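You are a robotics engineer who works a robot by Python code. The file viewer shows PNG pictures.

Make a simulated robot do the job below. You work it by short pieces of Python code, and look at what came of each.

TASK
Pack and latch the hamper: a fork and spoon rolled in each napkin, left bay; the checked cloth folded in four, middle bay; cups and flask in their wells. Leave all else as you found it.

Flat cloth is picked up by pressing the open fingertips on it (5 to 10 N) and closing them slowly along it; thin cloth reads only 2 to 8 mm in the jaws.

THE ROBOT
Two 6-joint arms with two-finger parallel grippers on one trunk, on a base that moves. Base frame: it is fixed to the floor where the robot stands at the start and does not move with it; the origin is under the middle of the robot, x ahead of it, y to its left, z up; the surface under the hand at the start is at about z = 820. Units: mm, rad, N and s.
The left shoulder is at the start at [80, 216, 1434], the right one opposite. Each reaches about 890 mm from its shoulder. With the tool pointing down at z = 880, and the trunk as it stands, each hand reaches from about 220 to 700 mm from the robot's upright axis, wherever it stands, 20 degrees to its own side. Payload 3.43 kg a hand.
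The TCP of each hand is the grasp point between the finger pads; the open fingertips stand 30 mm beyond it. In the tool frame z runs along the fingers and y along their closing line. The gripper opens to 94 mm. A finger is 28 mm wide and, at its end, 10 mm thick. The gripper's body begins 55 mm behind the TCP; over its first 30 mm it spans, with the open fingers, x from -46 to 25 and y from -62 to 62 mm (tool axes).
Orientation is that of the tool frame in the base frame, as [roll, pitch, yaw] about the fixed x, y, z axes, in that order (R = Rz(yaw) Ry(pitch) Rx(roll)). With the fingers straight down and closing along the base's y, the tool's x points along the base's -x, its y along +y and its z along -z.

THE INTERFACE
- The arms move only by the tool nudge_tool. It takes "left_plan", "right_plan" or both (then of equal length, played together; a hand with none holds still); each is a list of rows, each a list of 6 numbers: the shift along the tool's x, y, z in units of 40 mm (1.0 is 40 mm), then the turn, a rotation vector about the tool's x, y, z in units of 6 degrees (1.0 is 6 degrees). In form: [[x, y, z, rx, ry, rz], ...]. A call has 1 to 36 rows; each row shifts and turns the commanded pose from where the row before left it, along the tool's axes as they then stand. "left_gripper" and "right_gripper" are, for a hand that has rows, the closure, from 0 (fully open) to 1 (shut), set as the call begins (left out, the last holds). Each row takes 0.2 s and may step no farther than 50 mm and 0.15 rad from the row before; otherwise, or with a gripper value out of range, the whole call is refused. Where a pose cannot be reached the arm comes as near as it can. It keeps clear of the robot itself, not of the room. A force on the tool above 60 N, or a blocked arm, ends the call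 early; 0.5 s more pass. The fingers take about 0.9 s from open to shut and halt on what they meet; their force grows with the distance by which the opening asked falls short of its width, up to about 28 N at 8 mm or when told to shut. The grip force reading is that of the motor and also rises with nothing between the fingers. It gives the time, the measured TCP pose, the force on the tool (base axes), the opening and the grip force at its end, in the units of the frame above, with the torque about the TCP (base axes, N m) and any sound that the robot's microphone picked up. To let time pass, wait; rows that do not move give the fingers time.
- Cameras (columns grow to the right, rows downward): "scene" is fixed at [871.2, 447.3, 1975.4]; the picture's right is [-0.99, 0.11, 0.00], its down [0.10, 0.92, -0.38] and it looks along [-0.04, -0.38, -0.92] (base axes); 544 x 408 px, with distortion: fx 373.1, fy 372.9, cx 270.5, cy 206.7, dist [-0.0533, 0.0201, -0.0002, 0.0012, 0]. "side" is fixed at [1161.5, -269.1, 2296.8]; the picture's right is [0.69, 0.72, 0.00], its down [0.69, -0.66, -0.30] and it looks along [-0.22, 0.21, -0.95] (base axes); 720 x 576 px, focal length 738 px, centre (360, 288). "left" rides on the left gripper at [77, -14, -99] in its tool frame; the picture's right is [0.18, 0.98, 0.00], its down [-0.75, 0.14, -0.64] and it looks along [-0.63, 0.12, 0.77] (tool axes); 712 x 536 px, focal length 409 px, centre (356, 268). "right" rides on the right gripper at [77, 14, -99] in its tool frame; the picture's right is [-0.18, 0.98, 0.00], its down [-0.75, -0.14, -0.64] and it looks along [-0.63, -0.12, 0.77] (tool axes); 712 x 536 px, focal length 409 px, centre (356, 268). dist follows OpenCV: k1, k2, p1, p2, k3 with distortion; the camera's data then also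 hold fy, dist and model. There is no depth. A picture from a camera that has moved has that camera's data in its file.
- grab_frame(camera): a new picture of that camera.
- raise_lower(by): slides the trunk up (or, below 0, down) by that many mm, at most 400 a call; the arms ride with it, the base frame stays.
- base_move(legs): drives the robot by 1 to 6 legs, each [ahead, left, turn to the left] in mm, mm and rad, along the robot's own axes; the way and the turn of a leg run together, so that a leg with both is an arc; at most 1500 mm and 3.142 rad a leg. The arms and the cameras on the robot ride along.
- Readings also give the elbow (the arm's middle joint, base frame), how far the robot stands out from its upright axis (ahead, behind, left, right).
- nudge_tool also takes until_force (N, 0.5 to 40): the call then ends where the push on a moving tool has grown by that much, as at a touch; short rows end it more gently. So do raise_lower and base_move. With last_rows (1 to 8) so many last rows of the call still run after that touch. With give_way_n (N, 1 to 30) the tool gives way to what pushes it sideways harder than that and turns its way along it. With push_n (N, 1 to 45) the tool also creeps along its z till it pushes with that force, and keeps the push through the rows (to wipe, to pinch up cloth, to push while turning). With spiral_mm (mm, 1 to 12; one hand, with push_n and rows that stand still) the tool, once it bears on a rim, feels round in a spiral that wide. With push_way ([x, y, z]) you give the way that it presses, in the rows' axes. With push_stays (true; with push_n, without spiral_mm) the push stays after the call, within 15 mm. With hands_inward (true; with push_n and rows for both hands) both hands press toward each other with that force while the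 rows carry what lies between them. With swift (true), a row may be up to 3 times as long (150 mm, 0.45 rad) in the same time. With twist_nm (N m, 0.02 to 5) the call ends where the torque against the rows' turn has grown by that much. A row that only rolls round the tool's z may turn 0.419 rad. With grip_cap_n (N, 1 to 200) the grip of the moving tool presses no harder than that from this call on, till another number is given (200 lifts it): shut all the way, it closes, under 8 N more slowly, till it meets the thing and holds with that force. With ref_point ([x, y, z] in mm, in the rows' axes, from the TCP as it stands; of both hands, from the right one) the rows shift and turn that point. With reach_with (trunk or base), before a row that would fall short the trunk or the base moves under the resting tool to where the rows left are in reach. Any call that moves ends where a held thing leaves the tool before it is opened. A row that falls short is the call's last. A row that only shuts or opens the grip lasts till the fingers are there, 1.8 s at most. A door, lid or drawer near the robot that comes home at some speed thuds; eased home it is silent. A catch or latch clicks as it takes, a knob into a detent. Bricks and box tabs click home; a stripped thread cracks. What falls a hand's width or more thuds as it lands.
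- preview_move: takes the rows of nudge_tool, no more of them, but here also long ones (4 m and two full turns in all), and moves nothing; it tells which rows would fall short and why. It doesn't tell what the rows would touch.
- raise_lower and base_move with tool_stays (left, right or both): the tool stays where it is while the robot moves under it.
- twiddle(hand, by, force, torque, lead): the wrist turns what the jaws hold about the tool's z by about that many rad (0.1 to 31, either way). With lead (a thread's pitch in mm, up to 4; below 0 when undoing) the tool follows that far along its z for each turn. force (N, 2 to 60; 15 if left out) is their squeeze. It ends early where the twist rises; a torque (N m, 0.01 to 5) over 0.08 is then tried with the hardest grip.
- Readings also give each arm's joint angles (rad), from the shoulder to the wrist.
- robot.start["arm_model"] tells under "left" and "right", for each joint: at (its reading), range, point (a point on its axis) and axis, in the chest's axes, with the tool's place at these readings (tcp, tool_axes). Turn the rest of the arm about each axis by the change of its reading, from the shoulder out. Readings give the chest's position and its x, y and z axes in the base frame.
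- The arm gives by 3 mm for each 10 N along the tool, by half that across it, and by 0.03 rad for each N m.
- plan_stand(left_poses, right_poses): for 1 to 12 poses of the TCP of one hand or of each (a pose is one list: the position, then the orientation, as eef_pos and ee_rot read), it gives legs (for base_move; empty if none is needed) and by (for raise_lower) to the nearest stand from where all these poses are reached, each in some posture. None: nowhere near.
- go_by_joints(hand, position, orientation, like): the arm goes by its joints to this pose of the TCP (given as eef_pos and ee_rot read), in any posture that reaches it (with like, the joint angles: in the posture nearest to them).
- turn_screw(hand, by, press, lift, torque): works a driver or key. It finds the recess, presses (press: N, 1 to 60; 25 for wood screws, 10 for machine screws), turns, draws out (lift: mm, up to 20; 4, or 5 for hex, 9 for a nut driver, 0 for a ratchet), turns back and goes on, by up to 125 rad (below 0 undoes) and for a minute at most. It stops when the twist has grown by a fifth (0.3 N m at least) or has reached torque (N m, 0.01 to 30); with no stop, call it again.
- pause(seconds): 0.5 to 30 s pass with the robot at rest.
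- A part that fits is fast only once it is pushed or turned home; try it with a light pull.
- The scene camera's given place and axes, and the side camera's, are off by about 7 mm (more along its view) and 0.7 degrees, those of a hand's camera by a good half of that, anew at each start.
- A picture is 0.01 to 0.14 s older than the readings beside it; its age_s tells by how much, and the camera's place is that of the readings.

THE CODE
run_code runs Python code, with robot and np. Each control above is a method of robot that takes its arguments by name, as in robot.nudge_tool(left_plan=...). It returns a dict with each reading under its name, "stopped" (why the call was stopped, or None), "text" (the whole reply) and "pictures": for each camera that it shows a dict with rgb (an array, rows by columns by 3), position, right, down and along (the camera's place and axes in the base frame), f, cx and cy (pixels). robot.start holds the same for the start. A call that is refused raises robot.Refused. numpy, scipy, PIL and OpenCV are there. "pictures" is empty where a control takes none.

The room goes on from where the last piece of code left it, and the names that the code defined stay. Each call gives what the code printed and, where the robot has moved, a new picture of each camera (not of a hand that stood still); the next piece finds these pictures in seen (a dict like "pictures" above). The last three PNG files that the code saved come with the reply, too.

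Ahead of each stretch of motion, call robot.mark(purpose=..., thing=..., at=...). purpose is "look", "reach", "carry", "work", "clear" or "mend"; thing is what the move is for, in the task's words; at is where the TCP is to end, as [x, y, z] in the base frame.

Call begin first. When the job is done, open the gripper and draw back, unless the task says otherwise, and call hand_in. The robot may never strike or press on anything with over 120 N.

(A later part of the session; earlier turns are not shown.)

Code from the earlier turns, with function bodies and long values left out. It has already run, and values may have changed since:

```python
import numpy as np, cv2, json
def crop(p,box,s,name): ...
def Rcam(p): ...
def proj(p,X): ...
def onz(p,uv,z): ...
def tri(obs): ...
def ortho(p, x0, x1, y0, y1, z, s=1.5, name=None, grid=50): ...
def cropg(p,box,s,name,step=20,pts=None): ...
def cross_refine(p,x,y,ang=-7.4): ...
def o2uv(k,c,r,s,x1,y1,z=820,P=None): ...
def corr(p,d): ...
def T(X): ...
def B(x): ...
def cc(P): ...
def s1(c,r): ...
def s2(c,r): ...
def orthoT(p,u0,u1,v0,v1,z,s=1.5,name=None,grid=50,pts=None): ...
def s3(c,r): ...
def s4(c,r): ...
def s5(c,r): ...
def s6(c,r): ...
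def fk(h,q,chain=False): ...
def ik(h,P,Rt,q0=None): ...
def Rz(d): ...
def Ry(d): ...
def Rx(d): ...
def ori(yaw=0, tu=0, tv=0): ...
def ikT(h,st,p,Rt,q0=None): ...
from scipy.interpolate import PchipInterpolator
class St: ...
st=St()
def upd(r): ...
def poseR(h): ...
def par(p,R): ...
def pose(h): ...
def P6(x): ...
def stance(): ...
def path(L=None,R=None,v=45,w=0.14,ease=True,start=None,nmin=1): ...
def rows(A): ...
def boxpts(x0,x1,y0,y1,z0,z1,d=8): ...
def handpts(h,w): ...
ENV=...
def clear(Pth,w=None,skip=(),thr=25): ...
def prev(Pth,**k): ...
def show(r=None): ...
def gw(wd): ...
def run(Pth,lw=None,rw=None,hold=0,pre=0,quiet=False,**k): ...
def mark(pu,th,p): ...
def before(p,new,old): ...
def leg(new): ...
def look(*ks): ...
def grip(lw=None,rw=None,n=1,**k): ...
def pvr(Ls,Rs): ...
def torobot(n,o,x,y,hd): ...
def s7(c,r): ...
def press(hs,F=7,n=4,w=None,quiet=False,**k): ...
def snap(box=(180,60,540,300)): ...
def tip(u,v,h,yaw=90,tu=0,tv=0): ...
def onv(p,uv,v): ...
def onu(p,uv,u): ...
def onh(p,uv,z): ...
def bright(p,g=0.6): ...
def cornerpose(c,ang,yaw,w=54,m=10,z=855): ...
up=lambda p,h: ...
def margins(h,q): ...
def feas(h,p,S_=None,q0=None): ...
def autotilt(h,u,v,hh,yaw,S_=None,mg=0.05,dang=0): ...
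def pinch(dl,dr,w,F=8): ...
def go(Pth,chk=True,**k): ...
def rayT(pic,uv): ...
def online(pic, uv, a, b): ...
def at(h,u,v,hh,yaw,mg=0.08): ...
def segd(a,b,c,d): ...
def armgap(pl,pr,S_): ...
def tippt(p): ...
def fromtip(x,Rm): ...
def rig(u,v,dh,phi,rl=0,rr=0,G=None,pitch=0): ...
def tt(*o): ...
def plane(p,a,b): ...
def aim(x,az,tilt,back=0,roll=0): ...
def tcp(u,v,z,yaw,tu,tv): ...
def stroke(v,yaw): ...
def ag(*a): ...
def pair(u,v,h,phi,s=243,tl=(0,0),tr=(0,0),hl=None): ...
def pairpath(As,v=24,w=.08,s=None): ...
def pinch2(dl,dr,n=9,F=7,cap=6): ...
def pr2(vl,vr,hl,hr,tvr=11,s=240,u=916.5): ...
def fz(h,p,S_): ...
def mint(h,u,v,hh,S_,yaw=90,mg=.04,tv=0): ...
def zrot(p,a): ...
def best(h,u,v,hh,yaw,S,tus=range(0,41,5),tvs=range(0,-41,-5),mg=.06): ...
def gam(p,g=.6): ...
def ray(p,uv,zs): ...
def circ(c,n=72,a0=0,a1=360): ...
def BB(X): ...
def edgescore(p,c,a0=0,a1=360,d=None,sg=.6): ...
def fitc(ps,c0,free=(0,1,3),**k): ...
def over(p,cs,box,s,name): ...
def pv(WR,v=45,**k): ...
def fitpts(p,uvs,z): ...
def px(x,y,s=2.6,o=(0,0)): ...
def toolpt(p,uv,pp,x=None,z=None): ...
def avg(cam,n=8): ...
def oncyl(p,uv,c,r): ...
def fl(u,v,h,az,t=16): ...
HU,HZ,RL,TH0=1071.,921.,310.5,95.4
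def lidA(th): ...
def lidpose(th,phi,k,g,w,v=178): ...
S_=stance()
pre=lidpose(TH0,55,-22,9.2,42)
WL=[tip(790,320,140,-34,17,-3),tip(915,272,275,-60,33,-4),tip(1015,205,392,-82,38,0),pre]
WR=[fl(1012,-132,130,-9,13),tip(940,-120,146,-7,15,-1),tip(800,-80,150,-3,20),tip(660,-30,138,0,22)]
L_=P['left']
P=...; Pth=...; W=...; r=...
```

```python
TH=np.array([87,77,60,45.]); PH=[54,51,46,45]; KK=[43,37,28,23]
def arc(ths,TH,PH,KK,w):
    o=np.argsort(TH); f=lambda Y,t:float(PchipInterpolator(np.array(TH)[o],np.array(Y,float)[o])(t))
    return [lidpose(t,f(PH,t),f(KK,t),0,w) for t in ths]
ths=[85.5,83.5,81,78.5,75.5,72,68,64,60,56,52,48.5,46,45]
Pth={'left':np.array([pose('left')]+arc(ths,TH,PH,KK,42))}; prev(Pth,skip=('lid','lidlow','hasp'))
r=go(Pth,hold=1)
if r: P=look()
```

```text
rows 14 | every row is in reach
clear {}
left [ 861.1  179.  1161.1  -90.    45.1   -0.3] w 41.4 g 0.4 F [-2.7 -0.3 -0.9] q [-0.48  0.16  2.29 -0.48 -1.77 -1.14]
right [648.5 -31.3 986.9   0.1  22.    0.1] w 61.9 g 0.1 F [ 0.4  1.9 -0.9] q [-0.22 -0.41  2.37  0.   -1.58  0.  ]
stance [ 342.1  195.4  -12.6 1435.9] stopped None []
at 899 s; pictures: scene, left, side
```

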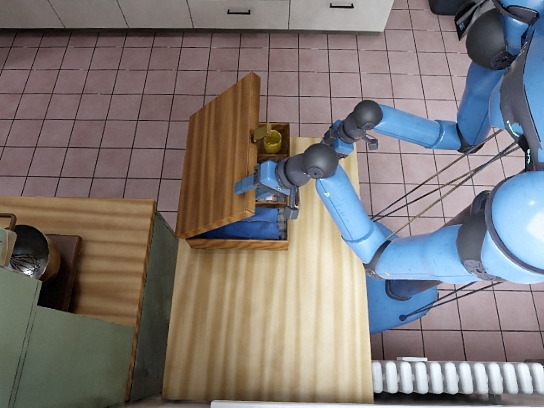

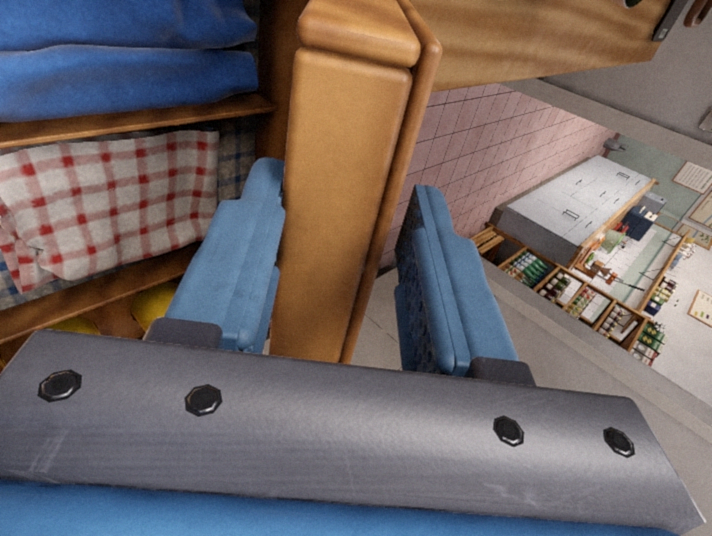

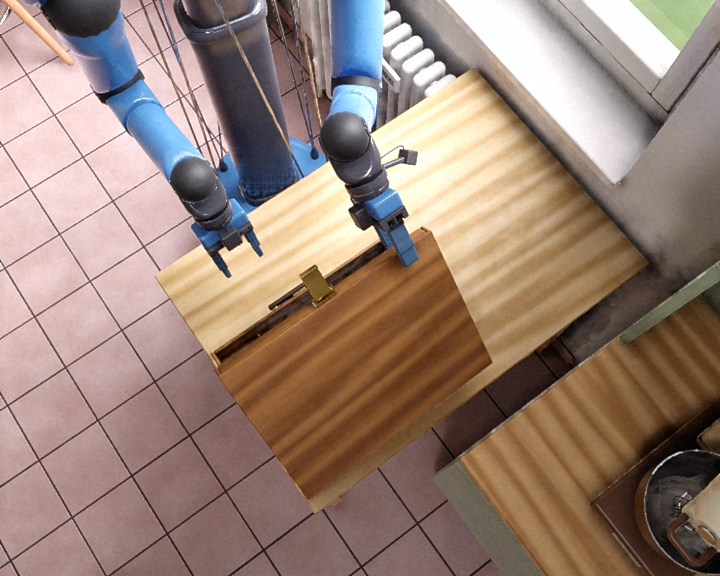

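```python
TH=[45,30,15,7]; PH=[45,46,47,47]; KK=[23,22,20,18]
ths=[44,41.5,38,34,30,26,22,18,14.5,11.5,9.3,7.8,7]
Ws=[]
for i,t in enumerate(ths):
    w=min(70,52+9*i); Ws+=arc([t],TH,PH,KK,w)
Pth={'left':np.array([pose('left')]+Ws)}; prev(Pth,w={'left':70},skip=('lid','lidlow','hasp'))
print(ag(Ws[-1],pose('right'),S_))
r=go(Pth,lw=70,hold=1)
if r:
    P=look(); cropg(gam(P['left'],.85),(130,0,560,380),2.5,'a.png',20)
```

```text
rows 13 | every row is in reach
clear {('left', 'finger', 'hamN'): (18, 13)}
(216.0, 0.0, 0.0, 0.45, 0.19, -0.23, -0.73)
left [779.5 177.6 991.9 -89.9  42.7   0.3] w 70.9 g 0.9 F [-3.5 -2.  -2.1] q [-0.67 -0.21  2.11 -0.56 -1.41 -0.74]
right [648.7 -31.6 986.7   0.1  22.    0.1] w 61.9 g 0.1 F [ 0.5  1.9 -0.8] q [-0.22 -0.41  2.37  0.   -1.58  0.  ]
stance [ 342.4  195.1  -12.6 1435.8] stopped None []
at 902 s; pictures: scene, left, side, a.png
```

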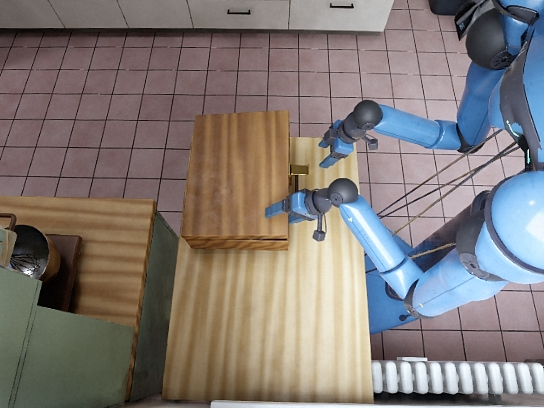

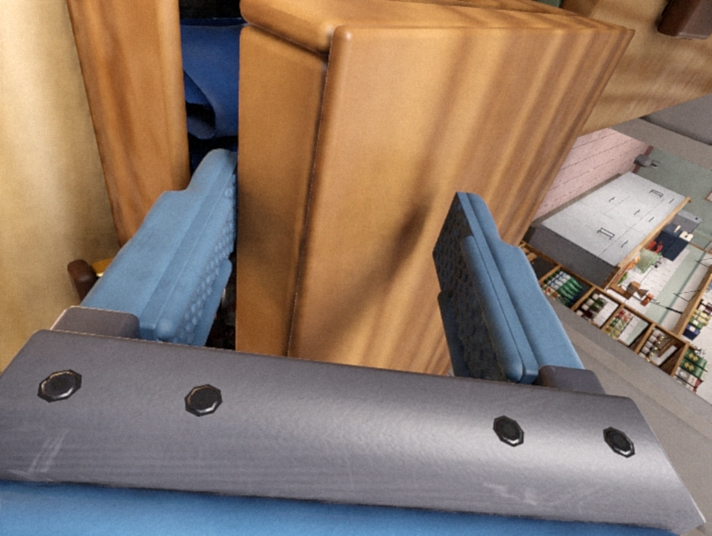

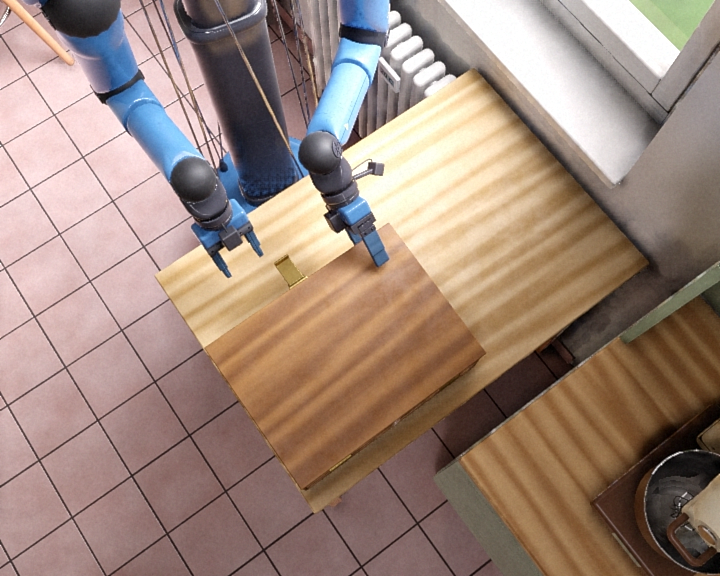

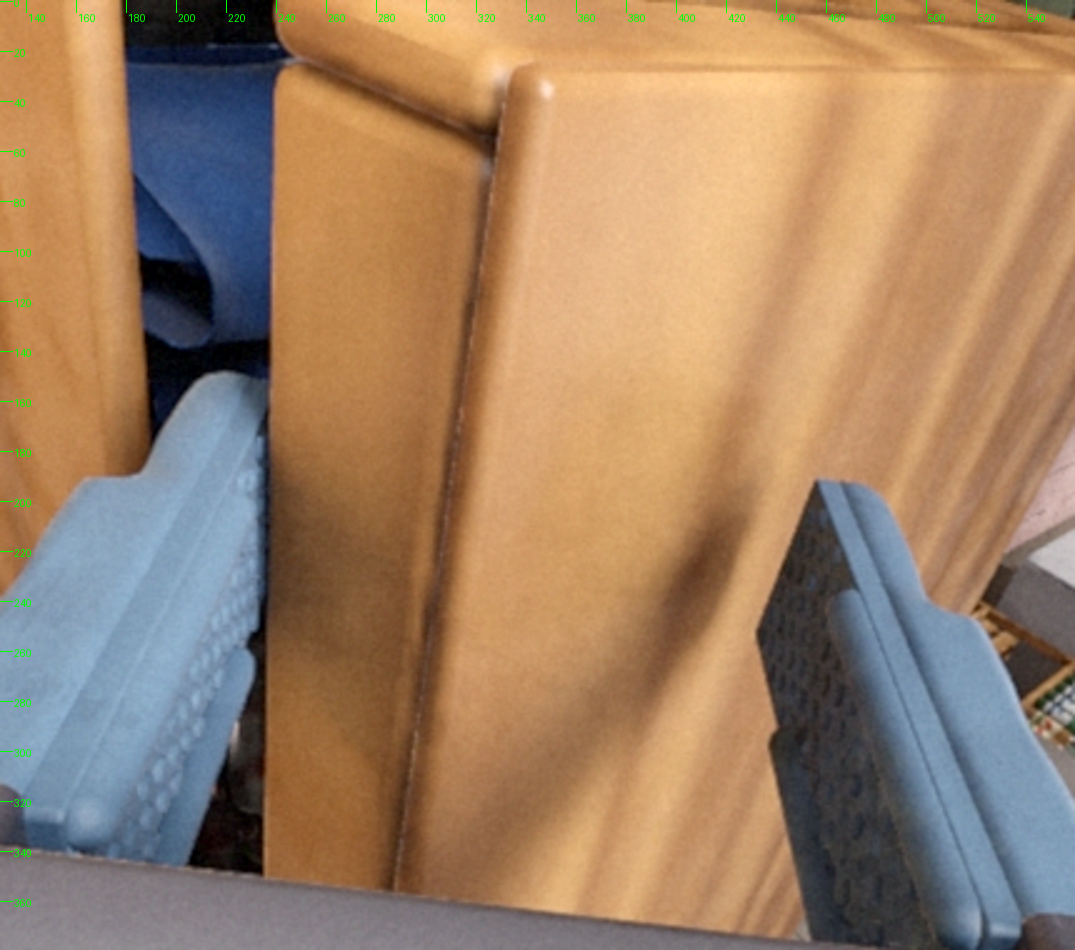

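```python
L_=P['left']; pp=pose('left'); Rm=ori(*pp[3:]); wv=st.r['left_width']/2
def tp(x): return np.round(proj(L_,B(pp[:3]+Rm@np.array(x,float)))[0],1)
for k in (0,10,18,26): print(k,tp((12,-wv,30-k)),tp((-12,-wv,30-k)), tp((45,-wv,30-k)))
print('upper tip',tp((12,wv,30)),tp((-12,wv,30)))
a=lidA(7); print('A',[np.round(proj(L_,B((a[0],v,a[1])))[0],1) for v in (228,178,120)])
print('E',[np.round(proj(L_,B((u,v,921)))[0],1) for u in (760,766.5) for v in (228,190)])
b=a+31*np.array([np.sin(np.radians(7)),np.cos(np.radians(7))]); print('Bc',[np.round(proj(L_,B((b[0],v,b[1])))[0],1) for v in (234,178,120)])
cropg(gam(L_,.85),(150,130,290,290),7,'a.png',10)
```

```text
0 [250.8 157.4] [248.9 217.8] [254.1  48.6]
10 [244.5 171.2] [243.2 233.4] [246.9  57.3]
18 [239.  183.5] [238.3 247.1] [240.4  65.1]
26 [232.9 197.1] [232.8 262.1] [233.  74.]
upper tip [454.5 193.1] [433.5 246.7]
A [array([245.6,  40.8]), array([241.9, 214.9]), array([239.3, 334.9])]
E [array([164.3,   0.7]), array([175.5, 131.2]), array([186.8,   2.4]), array([194., 129.])]
Bc [array([345.3,  53.7]), array([311. , 265.6]), array([291.9, 383.5])]
at 902 s; pictures: a.png
```

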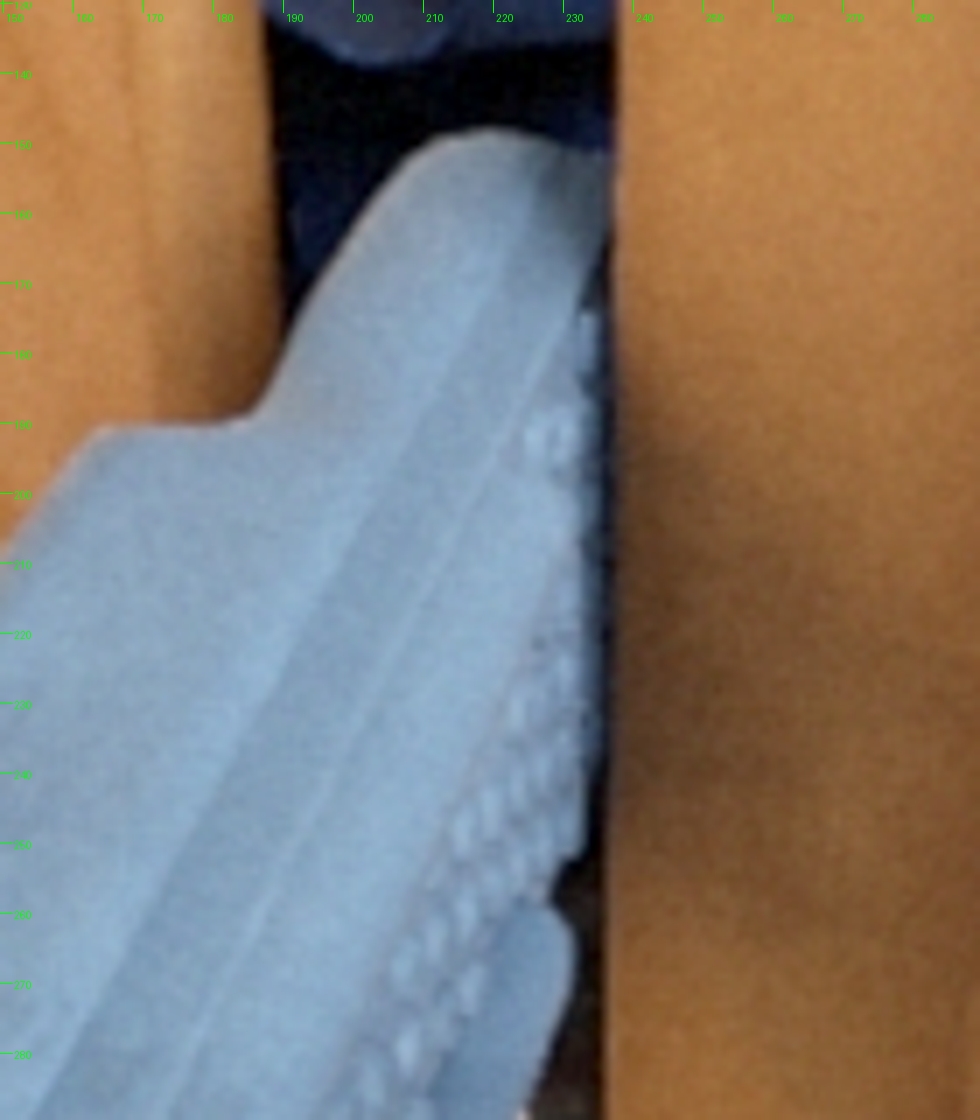

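```python
W=[lidpose(t,47,k,0,70) for t,k in [(6.2,17.5),(5.3,16.5),(4.4,14.5),(3.6,12),(2.9,9.7),(2.3,7.5),(1.8,5.7),(1.35,4),(.95,2.5),(.6,1.2),(.3,0),(0,-1.5),(-.2,-4)]]
Pth={'left':np.array([pose('left')]+W)}; print(clear(Pth,w={'left':70},skip=('lid','lidlow','hasp')))
r=go(Pth,until_force=10,hold=1)
print(r['text'][-700:])
P=look(); cropg(gam(P['left'],.85),(130,0,560,380),2.5,'a.png',20)
```

```text
{('left', 'finger', 'hamN'): (0, 6)}
left [763.7 178.3 969.5 -90.3  42.7  -0.1] w 70.2 g 0.1 F [-2.1 -0.7 -1.2] q [-0.71 -0.25  2.08 -0.59 -1.36 -0.66]
right [648.6 -31.5 986.7   0.1  22.    0.1] w 61.9 g 0.0 F [ 0.5  1.9 -0.9] q [-0.22 -0.41  2.37  0.   -1.58  0.  ]
stance [ 342.2  195.2  -12.6 1435.9] stopped None []
t angles: [-0.71, -0.25, 0.0, 2.075, -0.586, -1.36, -0.665]
left_elbow: [486.0, 372.0, 1076.0]
right_eef_pos: [639.2, -114.4, 986.7]
right_ee_rot: [3.14, 0.384, 3.014]
right_wrist_force: [0.7, 1.8, -0.9]
right_torque: [-0.17, 0.06, -0.11]
right_width: 61.9
right_grip_force: 0.0
right_joint angles: [-0.218, -0.407, 0.0, 2.374, 0.002, -1.583, 0.0]
right_elbow: [258.0, -67.0, 1089.0]
left joints allow a turn about the tool's z of: [2.269, -3.665]
trunk travel left (down, up): [-768.0, 72.0]
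robot x, y, heading: [363.6, 149.1, -0.349]
stands out: [470.0, 380.0, 320.0, 340.0]
chest position: [364.4, 149.7, 1435.9]
chest axes: [[0.9414, -0.3373, 0.0001], [0.3373, 0.9414, 0.0], [-0.0001, 0.0, 1.0]]
at 905 s; pictures: scene, left, side, a.png
```

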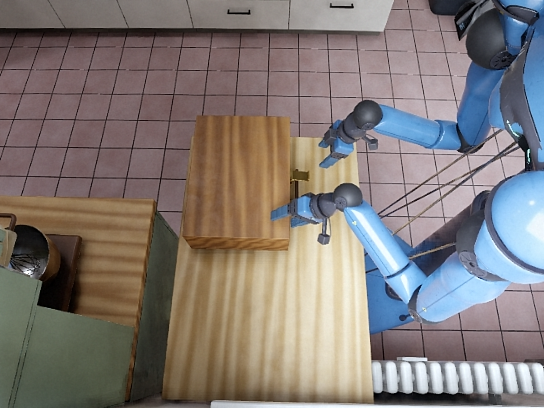

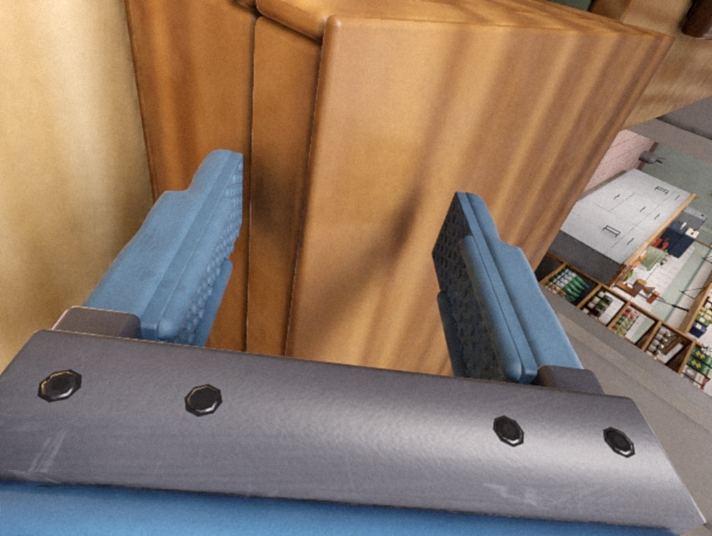

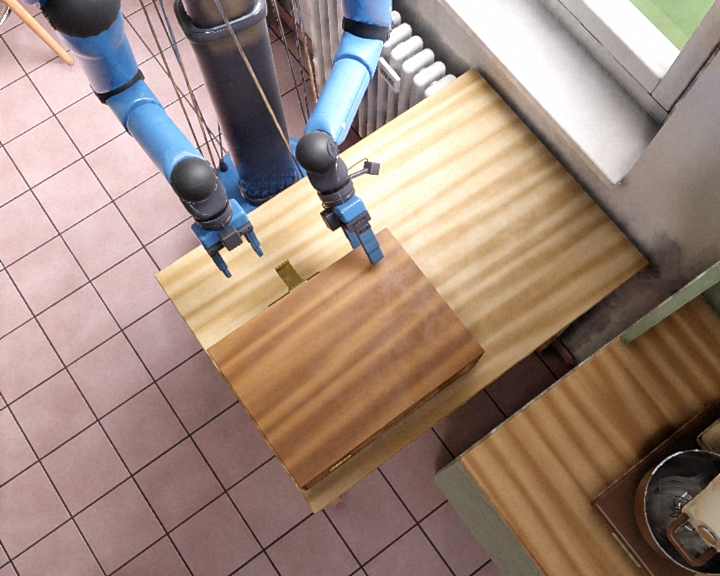

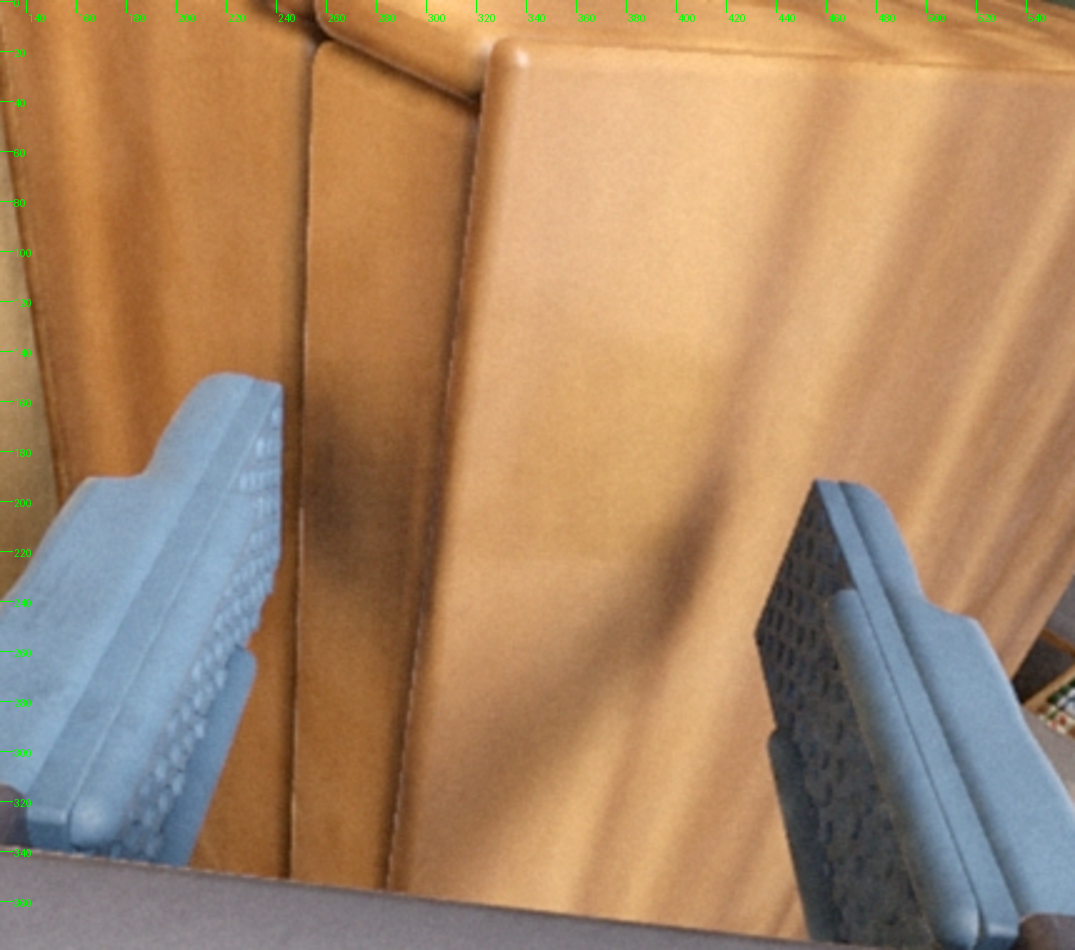

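```python
print(r['text'][:400])
SsB=avg('side',6); ScB=avg('scene',6)
cropg(SsB,(262,250,322,310),16,'a.png',5); cropg(ScB,(280,158,320,198),22,'b.png',5)
look('right'); cropg(gam(st.pics['right'],.85),(200,60,600,360),2.6,'c.png',20)
```

```text
t: 905.3
left_eef_pos: [780.3, 78.9, 969.5]
left_ee_rot: [2.396, -0.002, 1.438]
left_wrist_force: [-2.2, -0.4, -1.2]
left_torque: [0.1, -0.43, 0.16]
left_width: 70.2
left_grip_force: 0.1
left_joint angles: [-0.71, -0.25, 0.0, 2.075, -0.586, -1.36, -0.665]
left_elbow: [486.0, 372.0, 1076.0]
right_eef_pos: [639.2, -114.4, 986.7]
right_ee_rot: [3.14, 0.384, 3.014]
right_wrist_force: [0.7, 1.8, -0.9]
at 905 s; pictures: a.png, b.png, c.png
```

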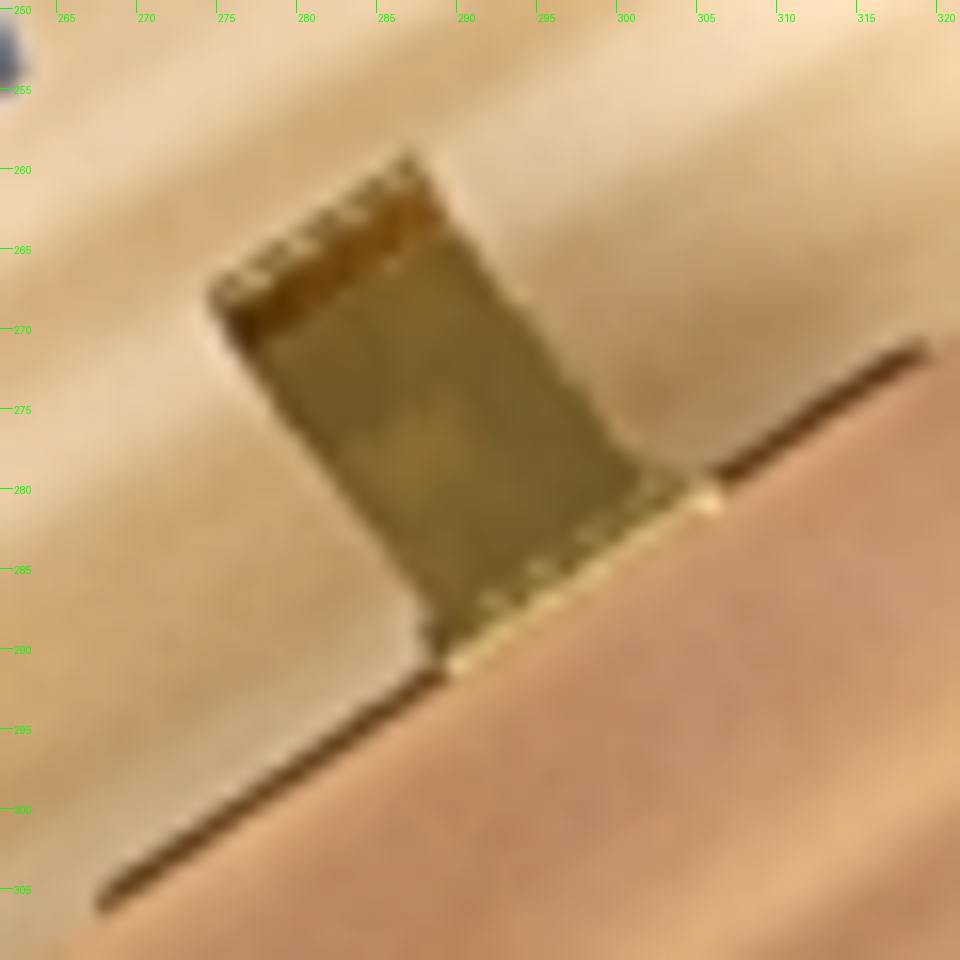

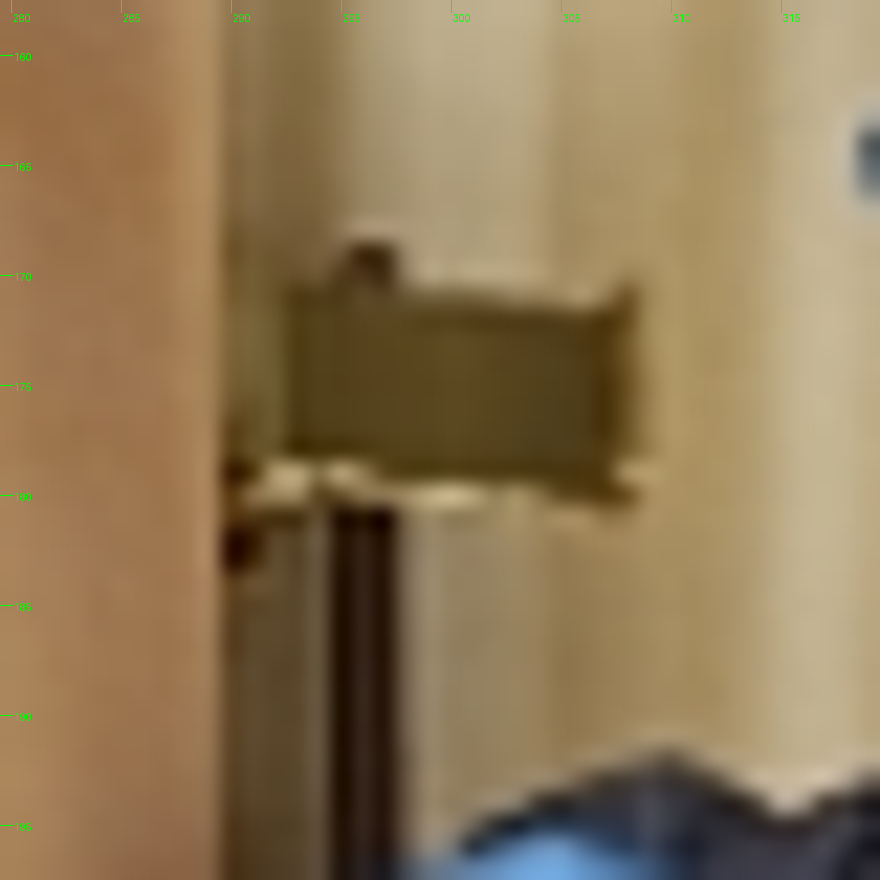

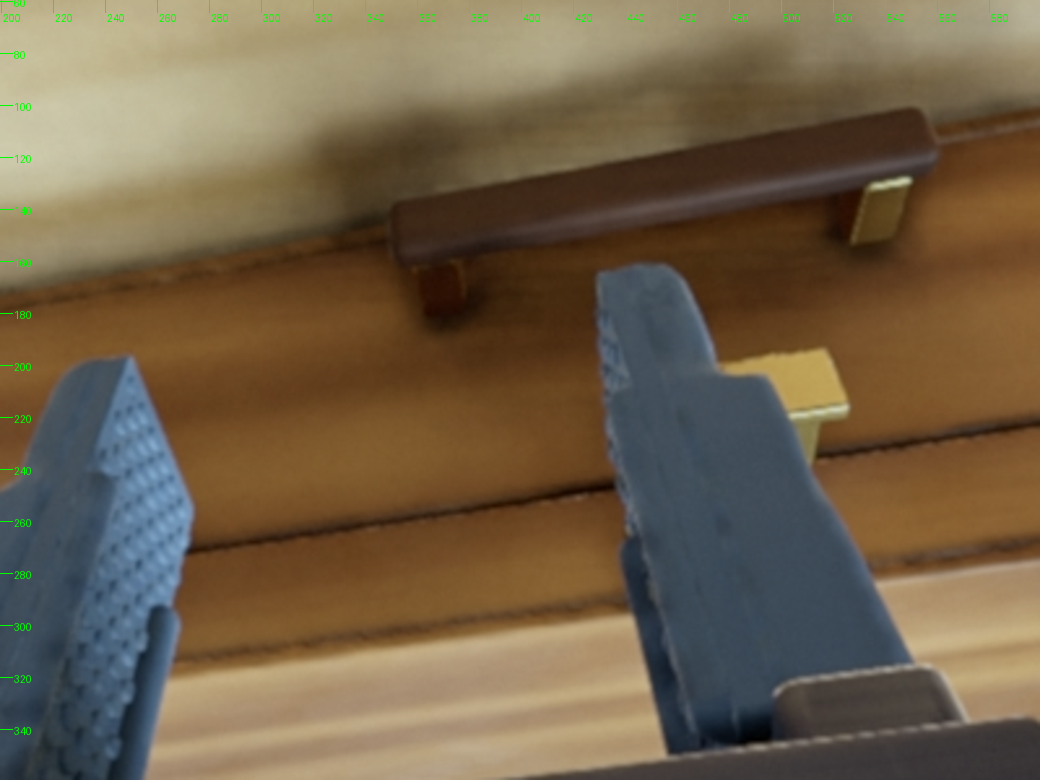

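```python
R_=st.pics['right']
print('tab +v',tt((SsB,(287.4,259.6)),(ScB,(308.3,179))),tt((SsB,(287.4,259.6)),(ScB,(308.3,179)),(R_,(525,217))),'tab -v',tt((SsB,(274.8,268)),(ScB,(308.2,170.6))))
print('base top +v',tt((SsB,(306,280.7)),(ScB,(290,179))))
PIN=np.array([754.,937.3])
def tabP(al,l=52.5,o=14.): a=np.radians(al); return PIN+l*np.array([-np.sin(a),-np.cos(a)])+o*np.array([-np.cos(a),np.sin(a)])
print(tabP(85),tabP(0))
def lp(al,tl,back=0,v=28): x=tabP(al); return aim((x[0],v,x[1]),0,tl,back)
ENV['lid']=(760,1072,-182,236,921,952); ENV.pop('lidlow'); ENV['hasp']=(698,760,12,44,928,948)
WR=[tip(680,5,160,0,20),lp(85,20,16)]
LG=tip(800,160,131,-90,14)
WL=[tip(762,177,150,-90,34),tip(790,165,156,-90,20),up(LG,6)]
Pth=path(L=WL,R=WR,v=22); prev(Pth,w={'left':40,'right':10})
print([np.round(tippt(p)).tolist() for p in Pth['left']])
seq=[lp(a,t) for a,t in [(85,20),(65,30),(45,41),(25,52),(10,58),(0,60),(-5,60)]]
print([(fz('right',p,S_)[:2],ag(LG,p,S_)[0]) for p in seq])
full=path(L=WL+[up(LG,6)]*len(seq),R=[WR[0]]+[WR[0]*.5+WR[1]*.5,WR[1]]+seq,v=30); prev(full,w={'left':0,'right':0},skip=('hasp','lid'))
```

```text
tab +v (array([701.9,  42.1, 946.7]), array([1., 1.])) (array([701.7,  42.1, 946.2]), array([1. , 1.1, 0.3])) tab -v (array([701.6,  12.6, 946. ]), array([1.1, 1.1]))
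base top +v (array([759.2,  46. , 950.9]), array([0., 0.]))
[700.47959795 946.67104928] [740.  884.8]
rows 6 | every row is in reach
clear {('left', 'finger', 'hamN'): (6, 0), ('left', 'finger', 'lid'): (-9, 0), ('right', 'finger', 'hasp'): (14, 6)}
[[784.0, 178.0, 947.0], [776.0, 178.0, 954.0], [763.0, 177.0, 969.0], [770.0, 173.0, 975.0], [786.0, 167.0, 977.0], [798.0, 161.0, 966.0], [800.0, 160.0, 958.0]]
[((0.0, 0.34), 177.0), ((0.0, 0.36), 202.0), ((0.0, 0.44), 226.0), ((0.0, 0.57), 249.0), ((0.0, 0.66), 260.0), ((0.0, 0.68), 263.0), ((0.0, 0.69), 263.0)]
rows 12 | every row is in reach
clear {('left', 'finger', 'hamN'): (22, 0), ('right', 'finger', 'handle'): (5, 12), ('right', 'finger', 'catch'): (0, 12), ('right', 'finger', 'hamN'): (9, 12)}
at 905 s; pictures: scene, side
```

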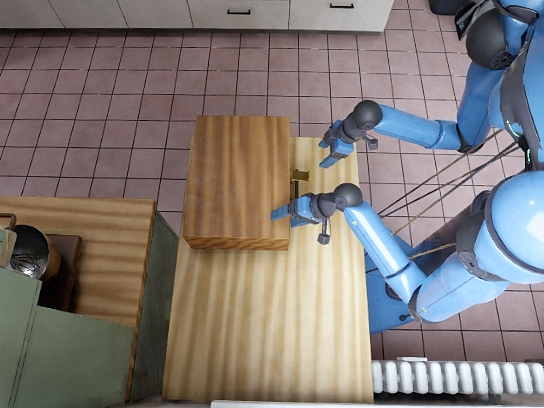

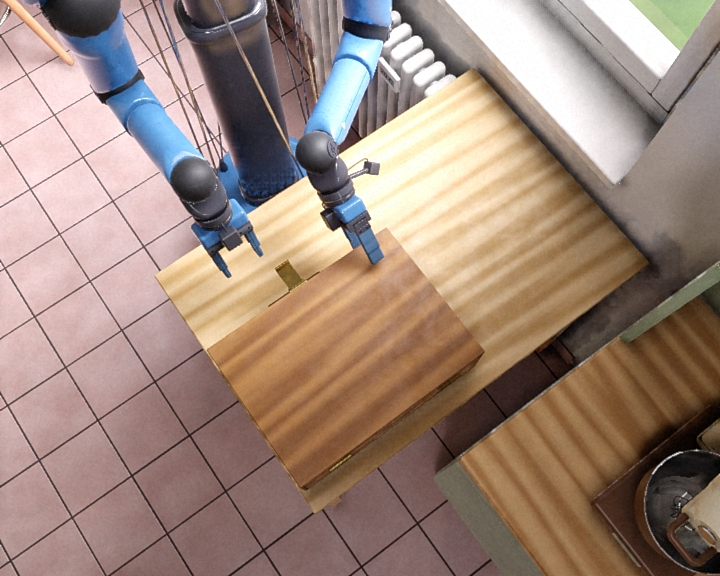

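```python
PIN=np.array([755.,937.])
LG=tip(838,160,131+8,-90,10)
WL=[tip(768,178,146,-90,42),tip(780,174,176,-90,31),tip(818,165,168,-90,17),up(LG,6)]
WR=[tip(670,-10,150,0,21),tip(685,18,152,0,20),lp(85,20,14,27.5)]
Pth=path(L=WL,R=WR,v=22); prev(Pth,w={'left':70,'right':20})
print([fz('left',p,S_)[1] for p in Pth['left']])
mark('reach','latch',lp(85,20,0,27.5))
r=go(Pth,rw=0)
if r:
    r=upd(robot.nudge_tool(left_plan=rows(path(L=[up(pose('left'),-12)],v=4,ease=False)['left']),until_force=6)); show()
    P=look(); cropg(gam(P['right'],.85),(150,20,560,360),2.6,'a.png',20)
```

```text
rows 8 | every row is in reach
clear {('left', 'finger', 'hamN'): (3, 0), ('left', 'finger', 'lid'): (2, 0), ('right', 'finger', 'hasp'): (12, 8)}
[0.49, 0.46, 0.39, 0.35, 0.26, 0.18, 0.12, 0.1, 0.11]
left [832.5 160.  996.2 -90.   10.   -0.1] w 70.2 g 0.1 F [-2.8 -0.4  0.2] q [-0.39  0.18  1.86 -0.1  -1.9  -1.01]
right [686.4  27.9 987.4   0.1  20.1  -0.1] w 0.0 g 21.9 F [0.3 1.7 0.3] q [-0.46 -0.25  2.27 -0.09 -1.68  0.22]
stance [ 342.2  195.1  -12.6 1435.9] stopped None []
left [832.4 160.  992.2 -90.   10.   -0.1] w 70.2 g 0.0 F [-2.3 -0.7  2. ] q [-0.39  0.18  1.85 -0.1  -1.89 -1.  ]
right [686.2  27.7 987.5   0.1  20.1  -0.1] w 0.0 g 22.6 F [0.3 1.7 0.1] q [-0.46 -0.25  2.27 -0.09 -1.68  0.22]
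stance [ 342.3  195.2  -12.6 1435.8] stopped stopped in row 3 (left hand): the force on the tool changed by as much as was asked; the commanded pose now lies on the row's line, as far along as the tool got []
at 908 s; pictures: scene, right, left, side, a.png
```

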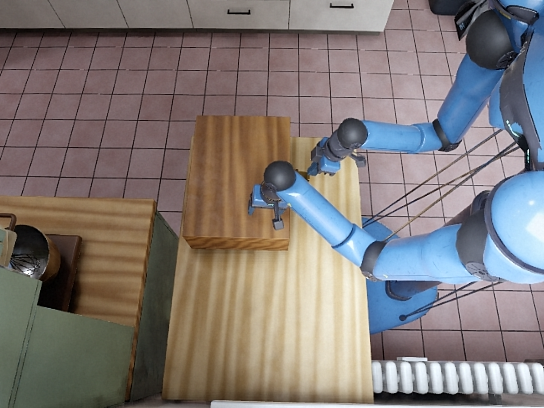

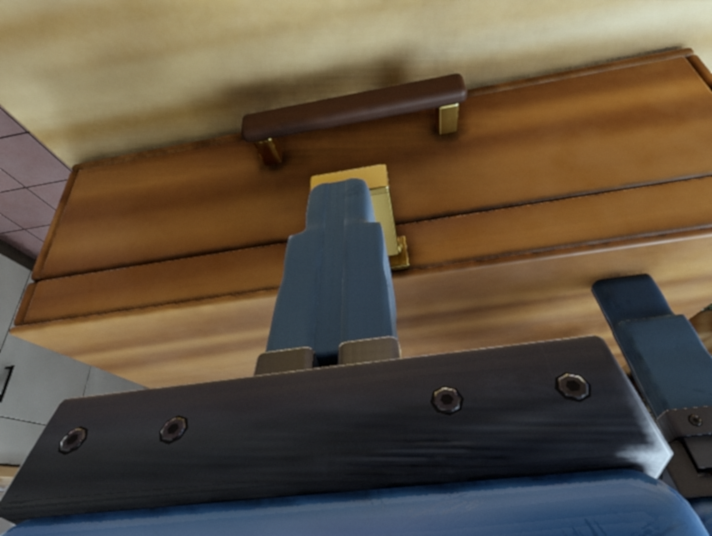

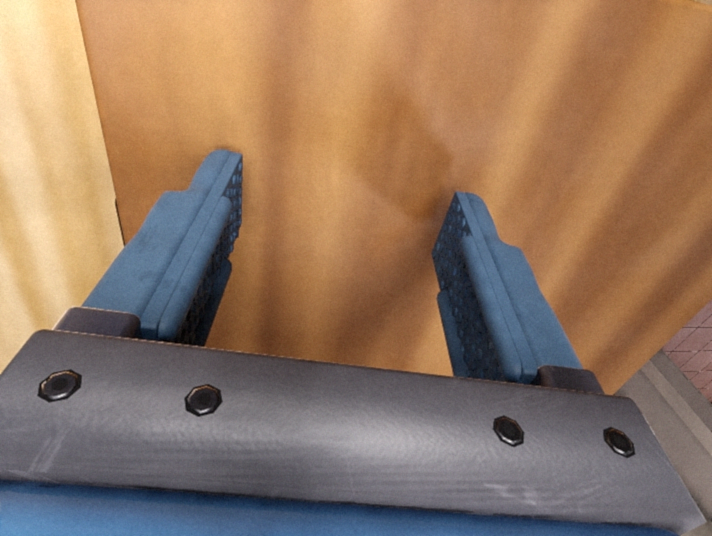

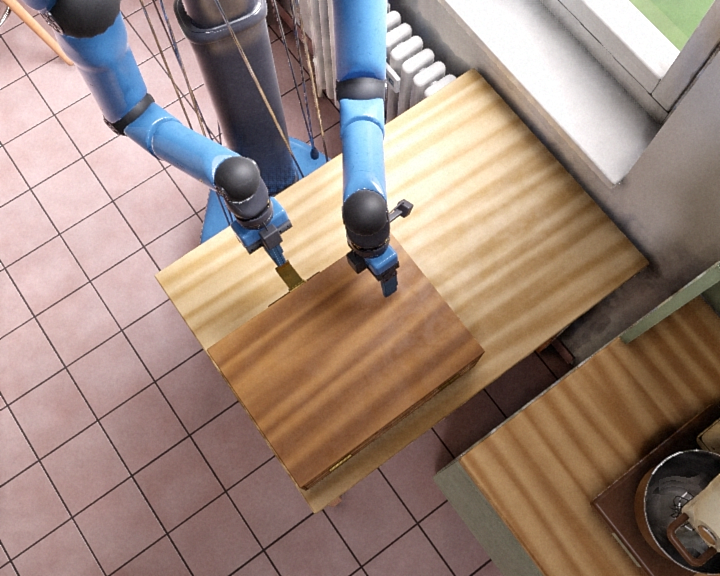

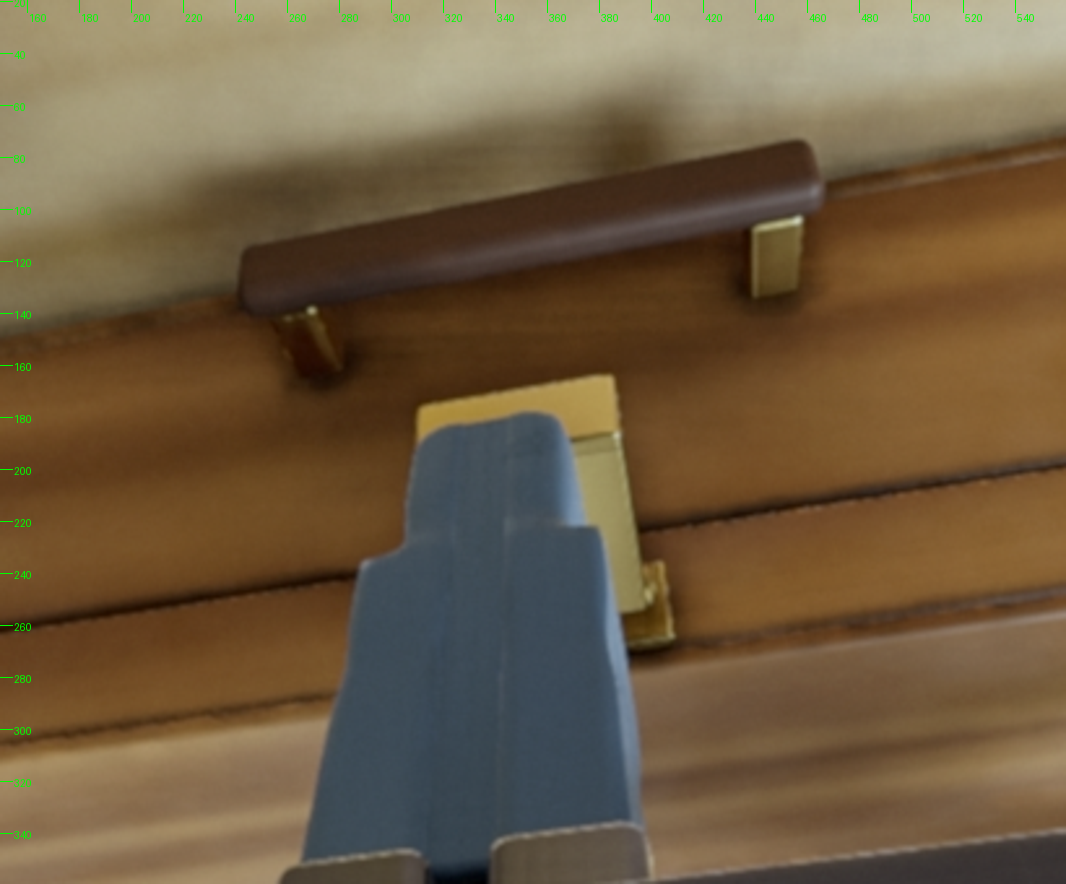

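```python
mark('work','lid, hold down',pose('left'))
Rm=ori(*pose('left')[3:]); way=(Rm.T@np.array([0,0,-1.])).tolist()
r=upd(robot.nudge_tool(left_plan=[[0.]*6]*4,push_n=18,push_stays=True,push_way=way)); show()
mark('work','latch',lp(0,60,0,29.5))
als=[85,80,73,66,59,52,45,38,32,27,23]
W=[lp(85,20,6,29.5)]+[lp(a,float(np.interp(a,[0,10,25,45,65,85],[60,58,52,41,30,20])),0,29.5) for a in als]
Pth={'right':np.array([pose('right')]+W)}
r=go(Pth,until_force=14,hold=2)
P=look(); cropg(gam(P['right'],.85),(150,20,560,360),2.6,'a.png',20); cropg(P['scene'],(275,150,335,200),15,'b.png',5)
```

```text
left [832.2 160.1 991.  -90.    9.7  -0.1] w 69.5 g 0.0 F [-1.2  1.  16.6] q [-0.39  0.18  1.84 -0.1  -1.88 -1.  ]
right [685.6  28.1 987.6   0.1  20.2  -0.1] w 0.0 g 22.0 F [ 0.7  2.  -0.1] q [-0.46 -0.25  2.27 -0.09 -1.68  0.22]
stance [ 341.   195.6  -12.6 1436. ] stopped None []
left [832.3 160.  990.9 -90.    9.6  -0.1] w 69.5 g 0.1 F [-1.2  1.4 18.5] q [-0.39  0.18  1.84 -0.1  -1.89 -1.  ]
right [698.6  29.1 912.2  -0.1  52.9   0.1] w 0.0 g 21.9 F [-0.7  1.6 -0.1] q [-0.58 -0.5   1.98 -0.48 -0.65  0.62]
stance [ 340.8  195.6  -12.6 1435.9] stopped None []
at 914 s; pictures: scene, right, side, a.png, b.png
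```

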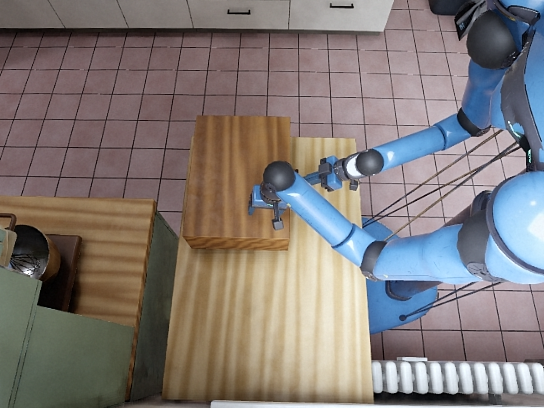

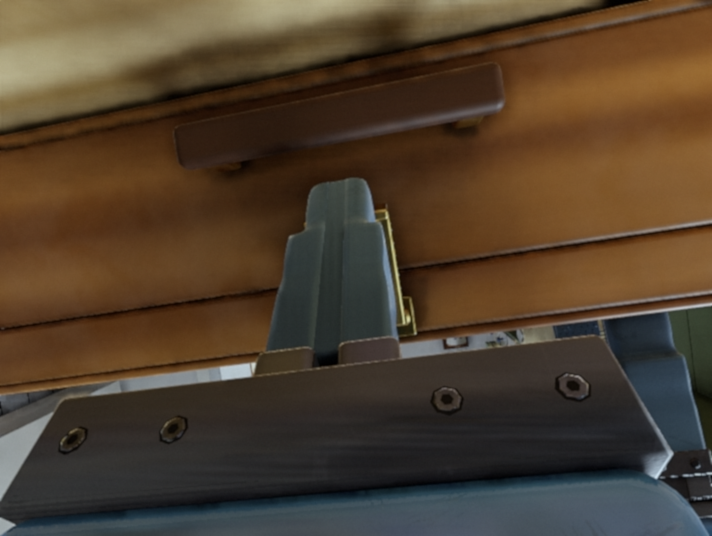

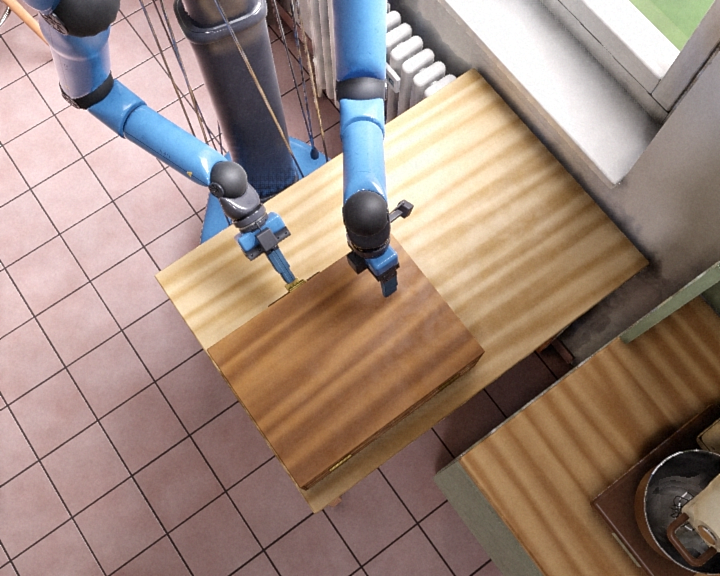

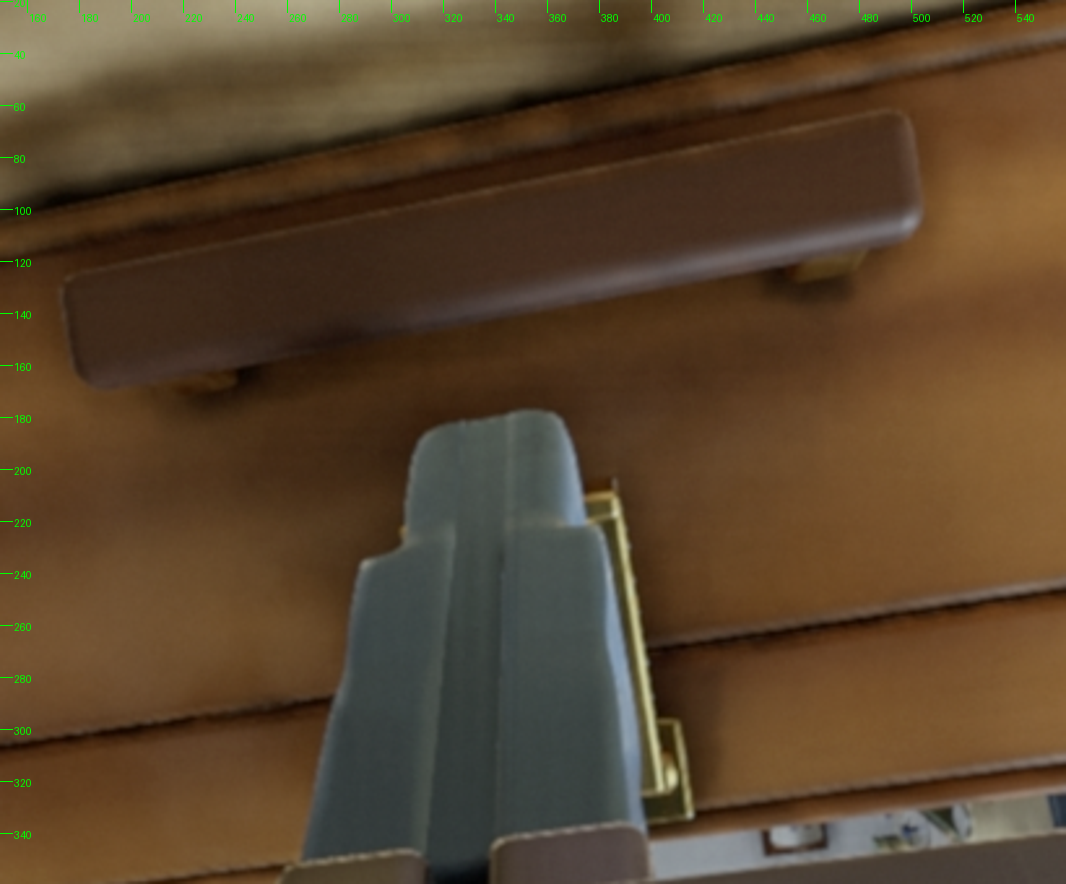

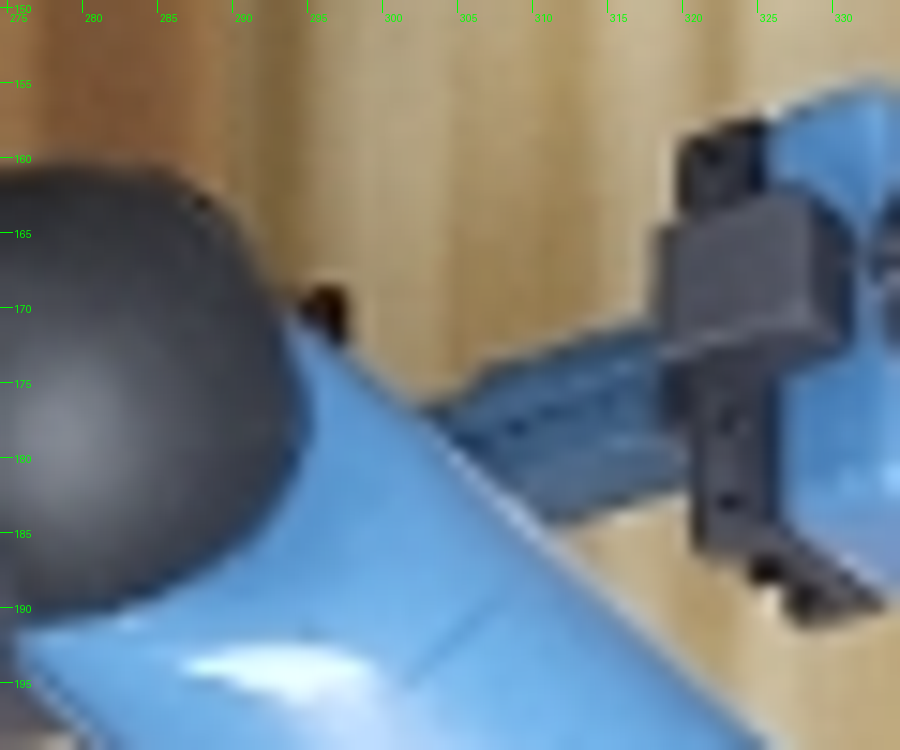

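```python
W=[up(lp(a,float(np.interp(a,[0,10,25],[62,59,52.5])),0,29.5),1.5) for a in [19,15,12,9,6.5,4,2,0,-2,-4,-6]]
Pth={'right':np.array([pose('right')]+W)}
r=go(Pth,until_force=30,hold=1)
print([l for l in r['text'].split('\n') if not l.startswith(('left','right','chest','stands','trunk','robot'))], np.round(tippt(pose('right')),1))
P=look(); cropg(gam(P['right'],.85),(150,20,560,360),2.6,'a.png',20)
```

```text
left [831.5 160.  991.3 -90.   10.3  -0.2] w 68.8 g 0.0 F [ 2.5  0.6 18.8] q [-0.39  0.18  1.84 -0.1  -1.87 -1.01]
right [708.4  29.  902.6   0.3  61.8   0. ] w 0.0 g 22.1 F [-23.4   5.5   6.5] q [-0.58 -0.48  1.85 -0.81 -0.45  0.93]
stance [ 336.2  196.3  -12.6 1435.9] stopped None ['heard: click']
['t: 916.7', 'heard: click'] [734.9  29.  888.4]
at 917 s; pictures: scene, right, side, a.png
```

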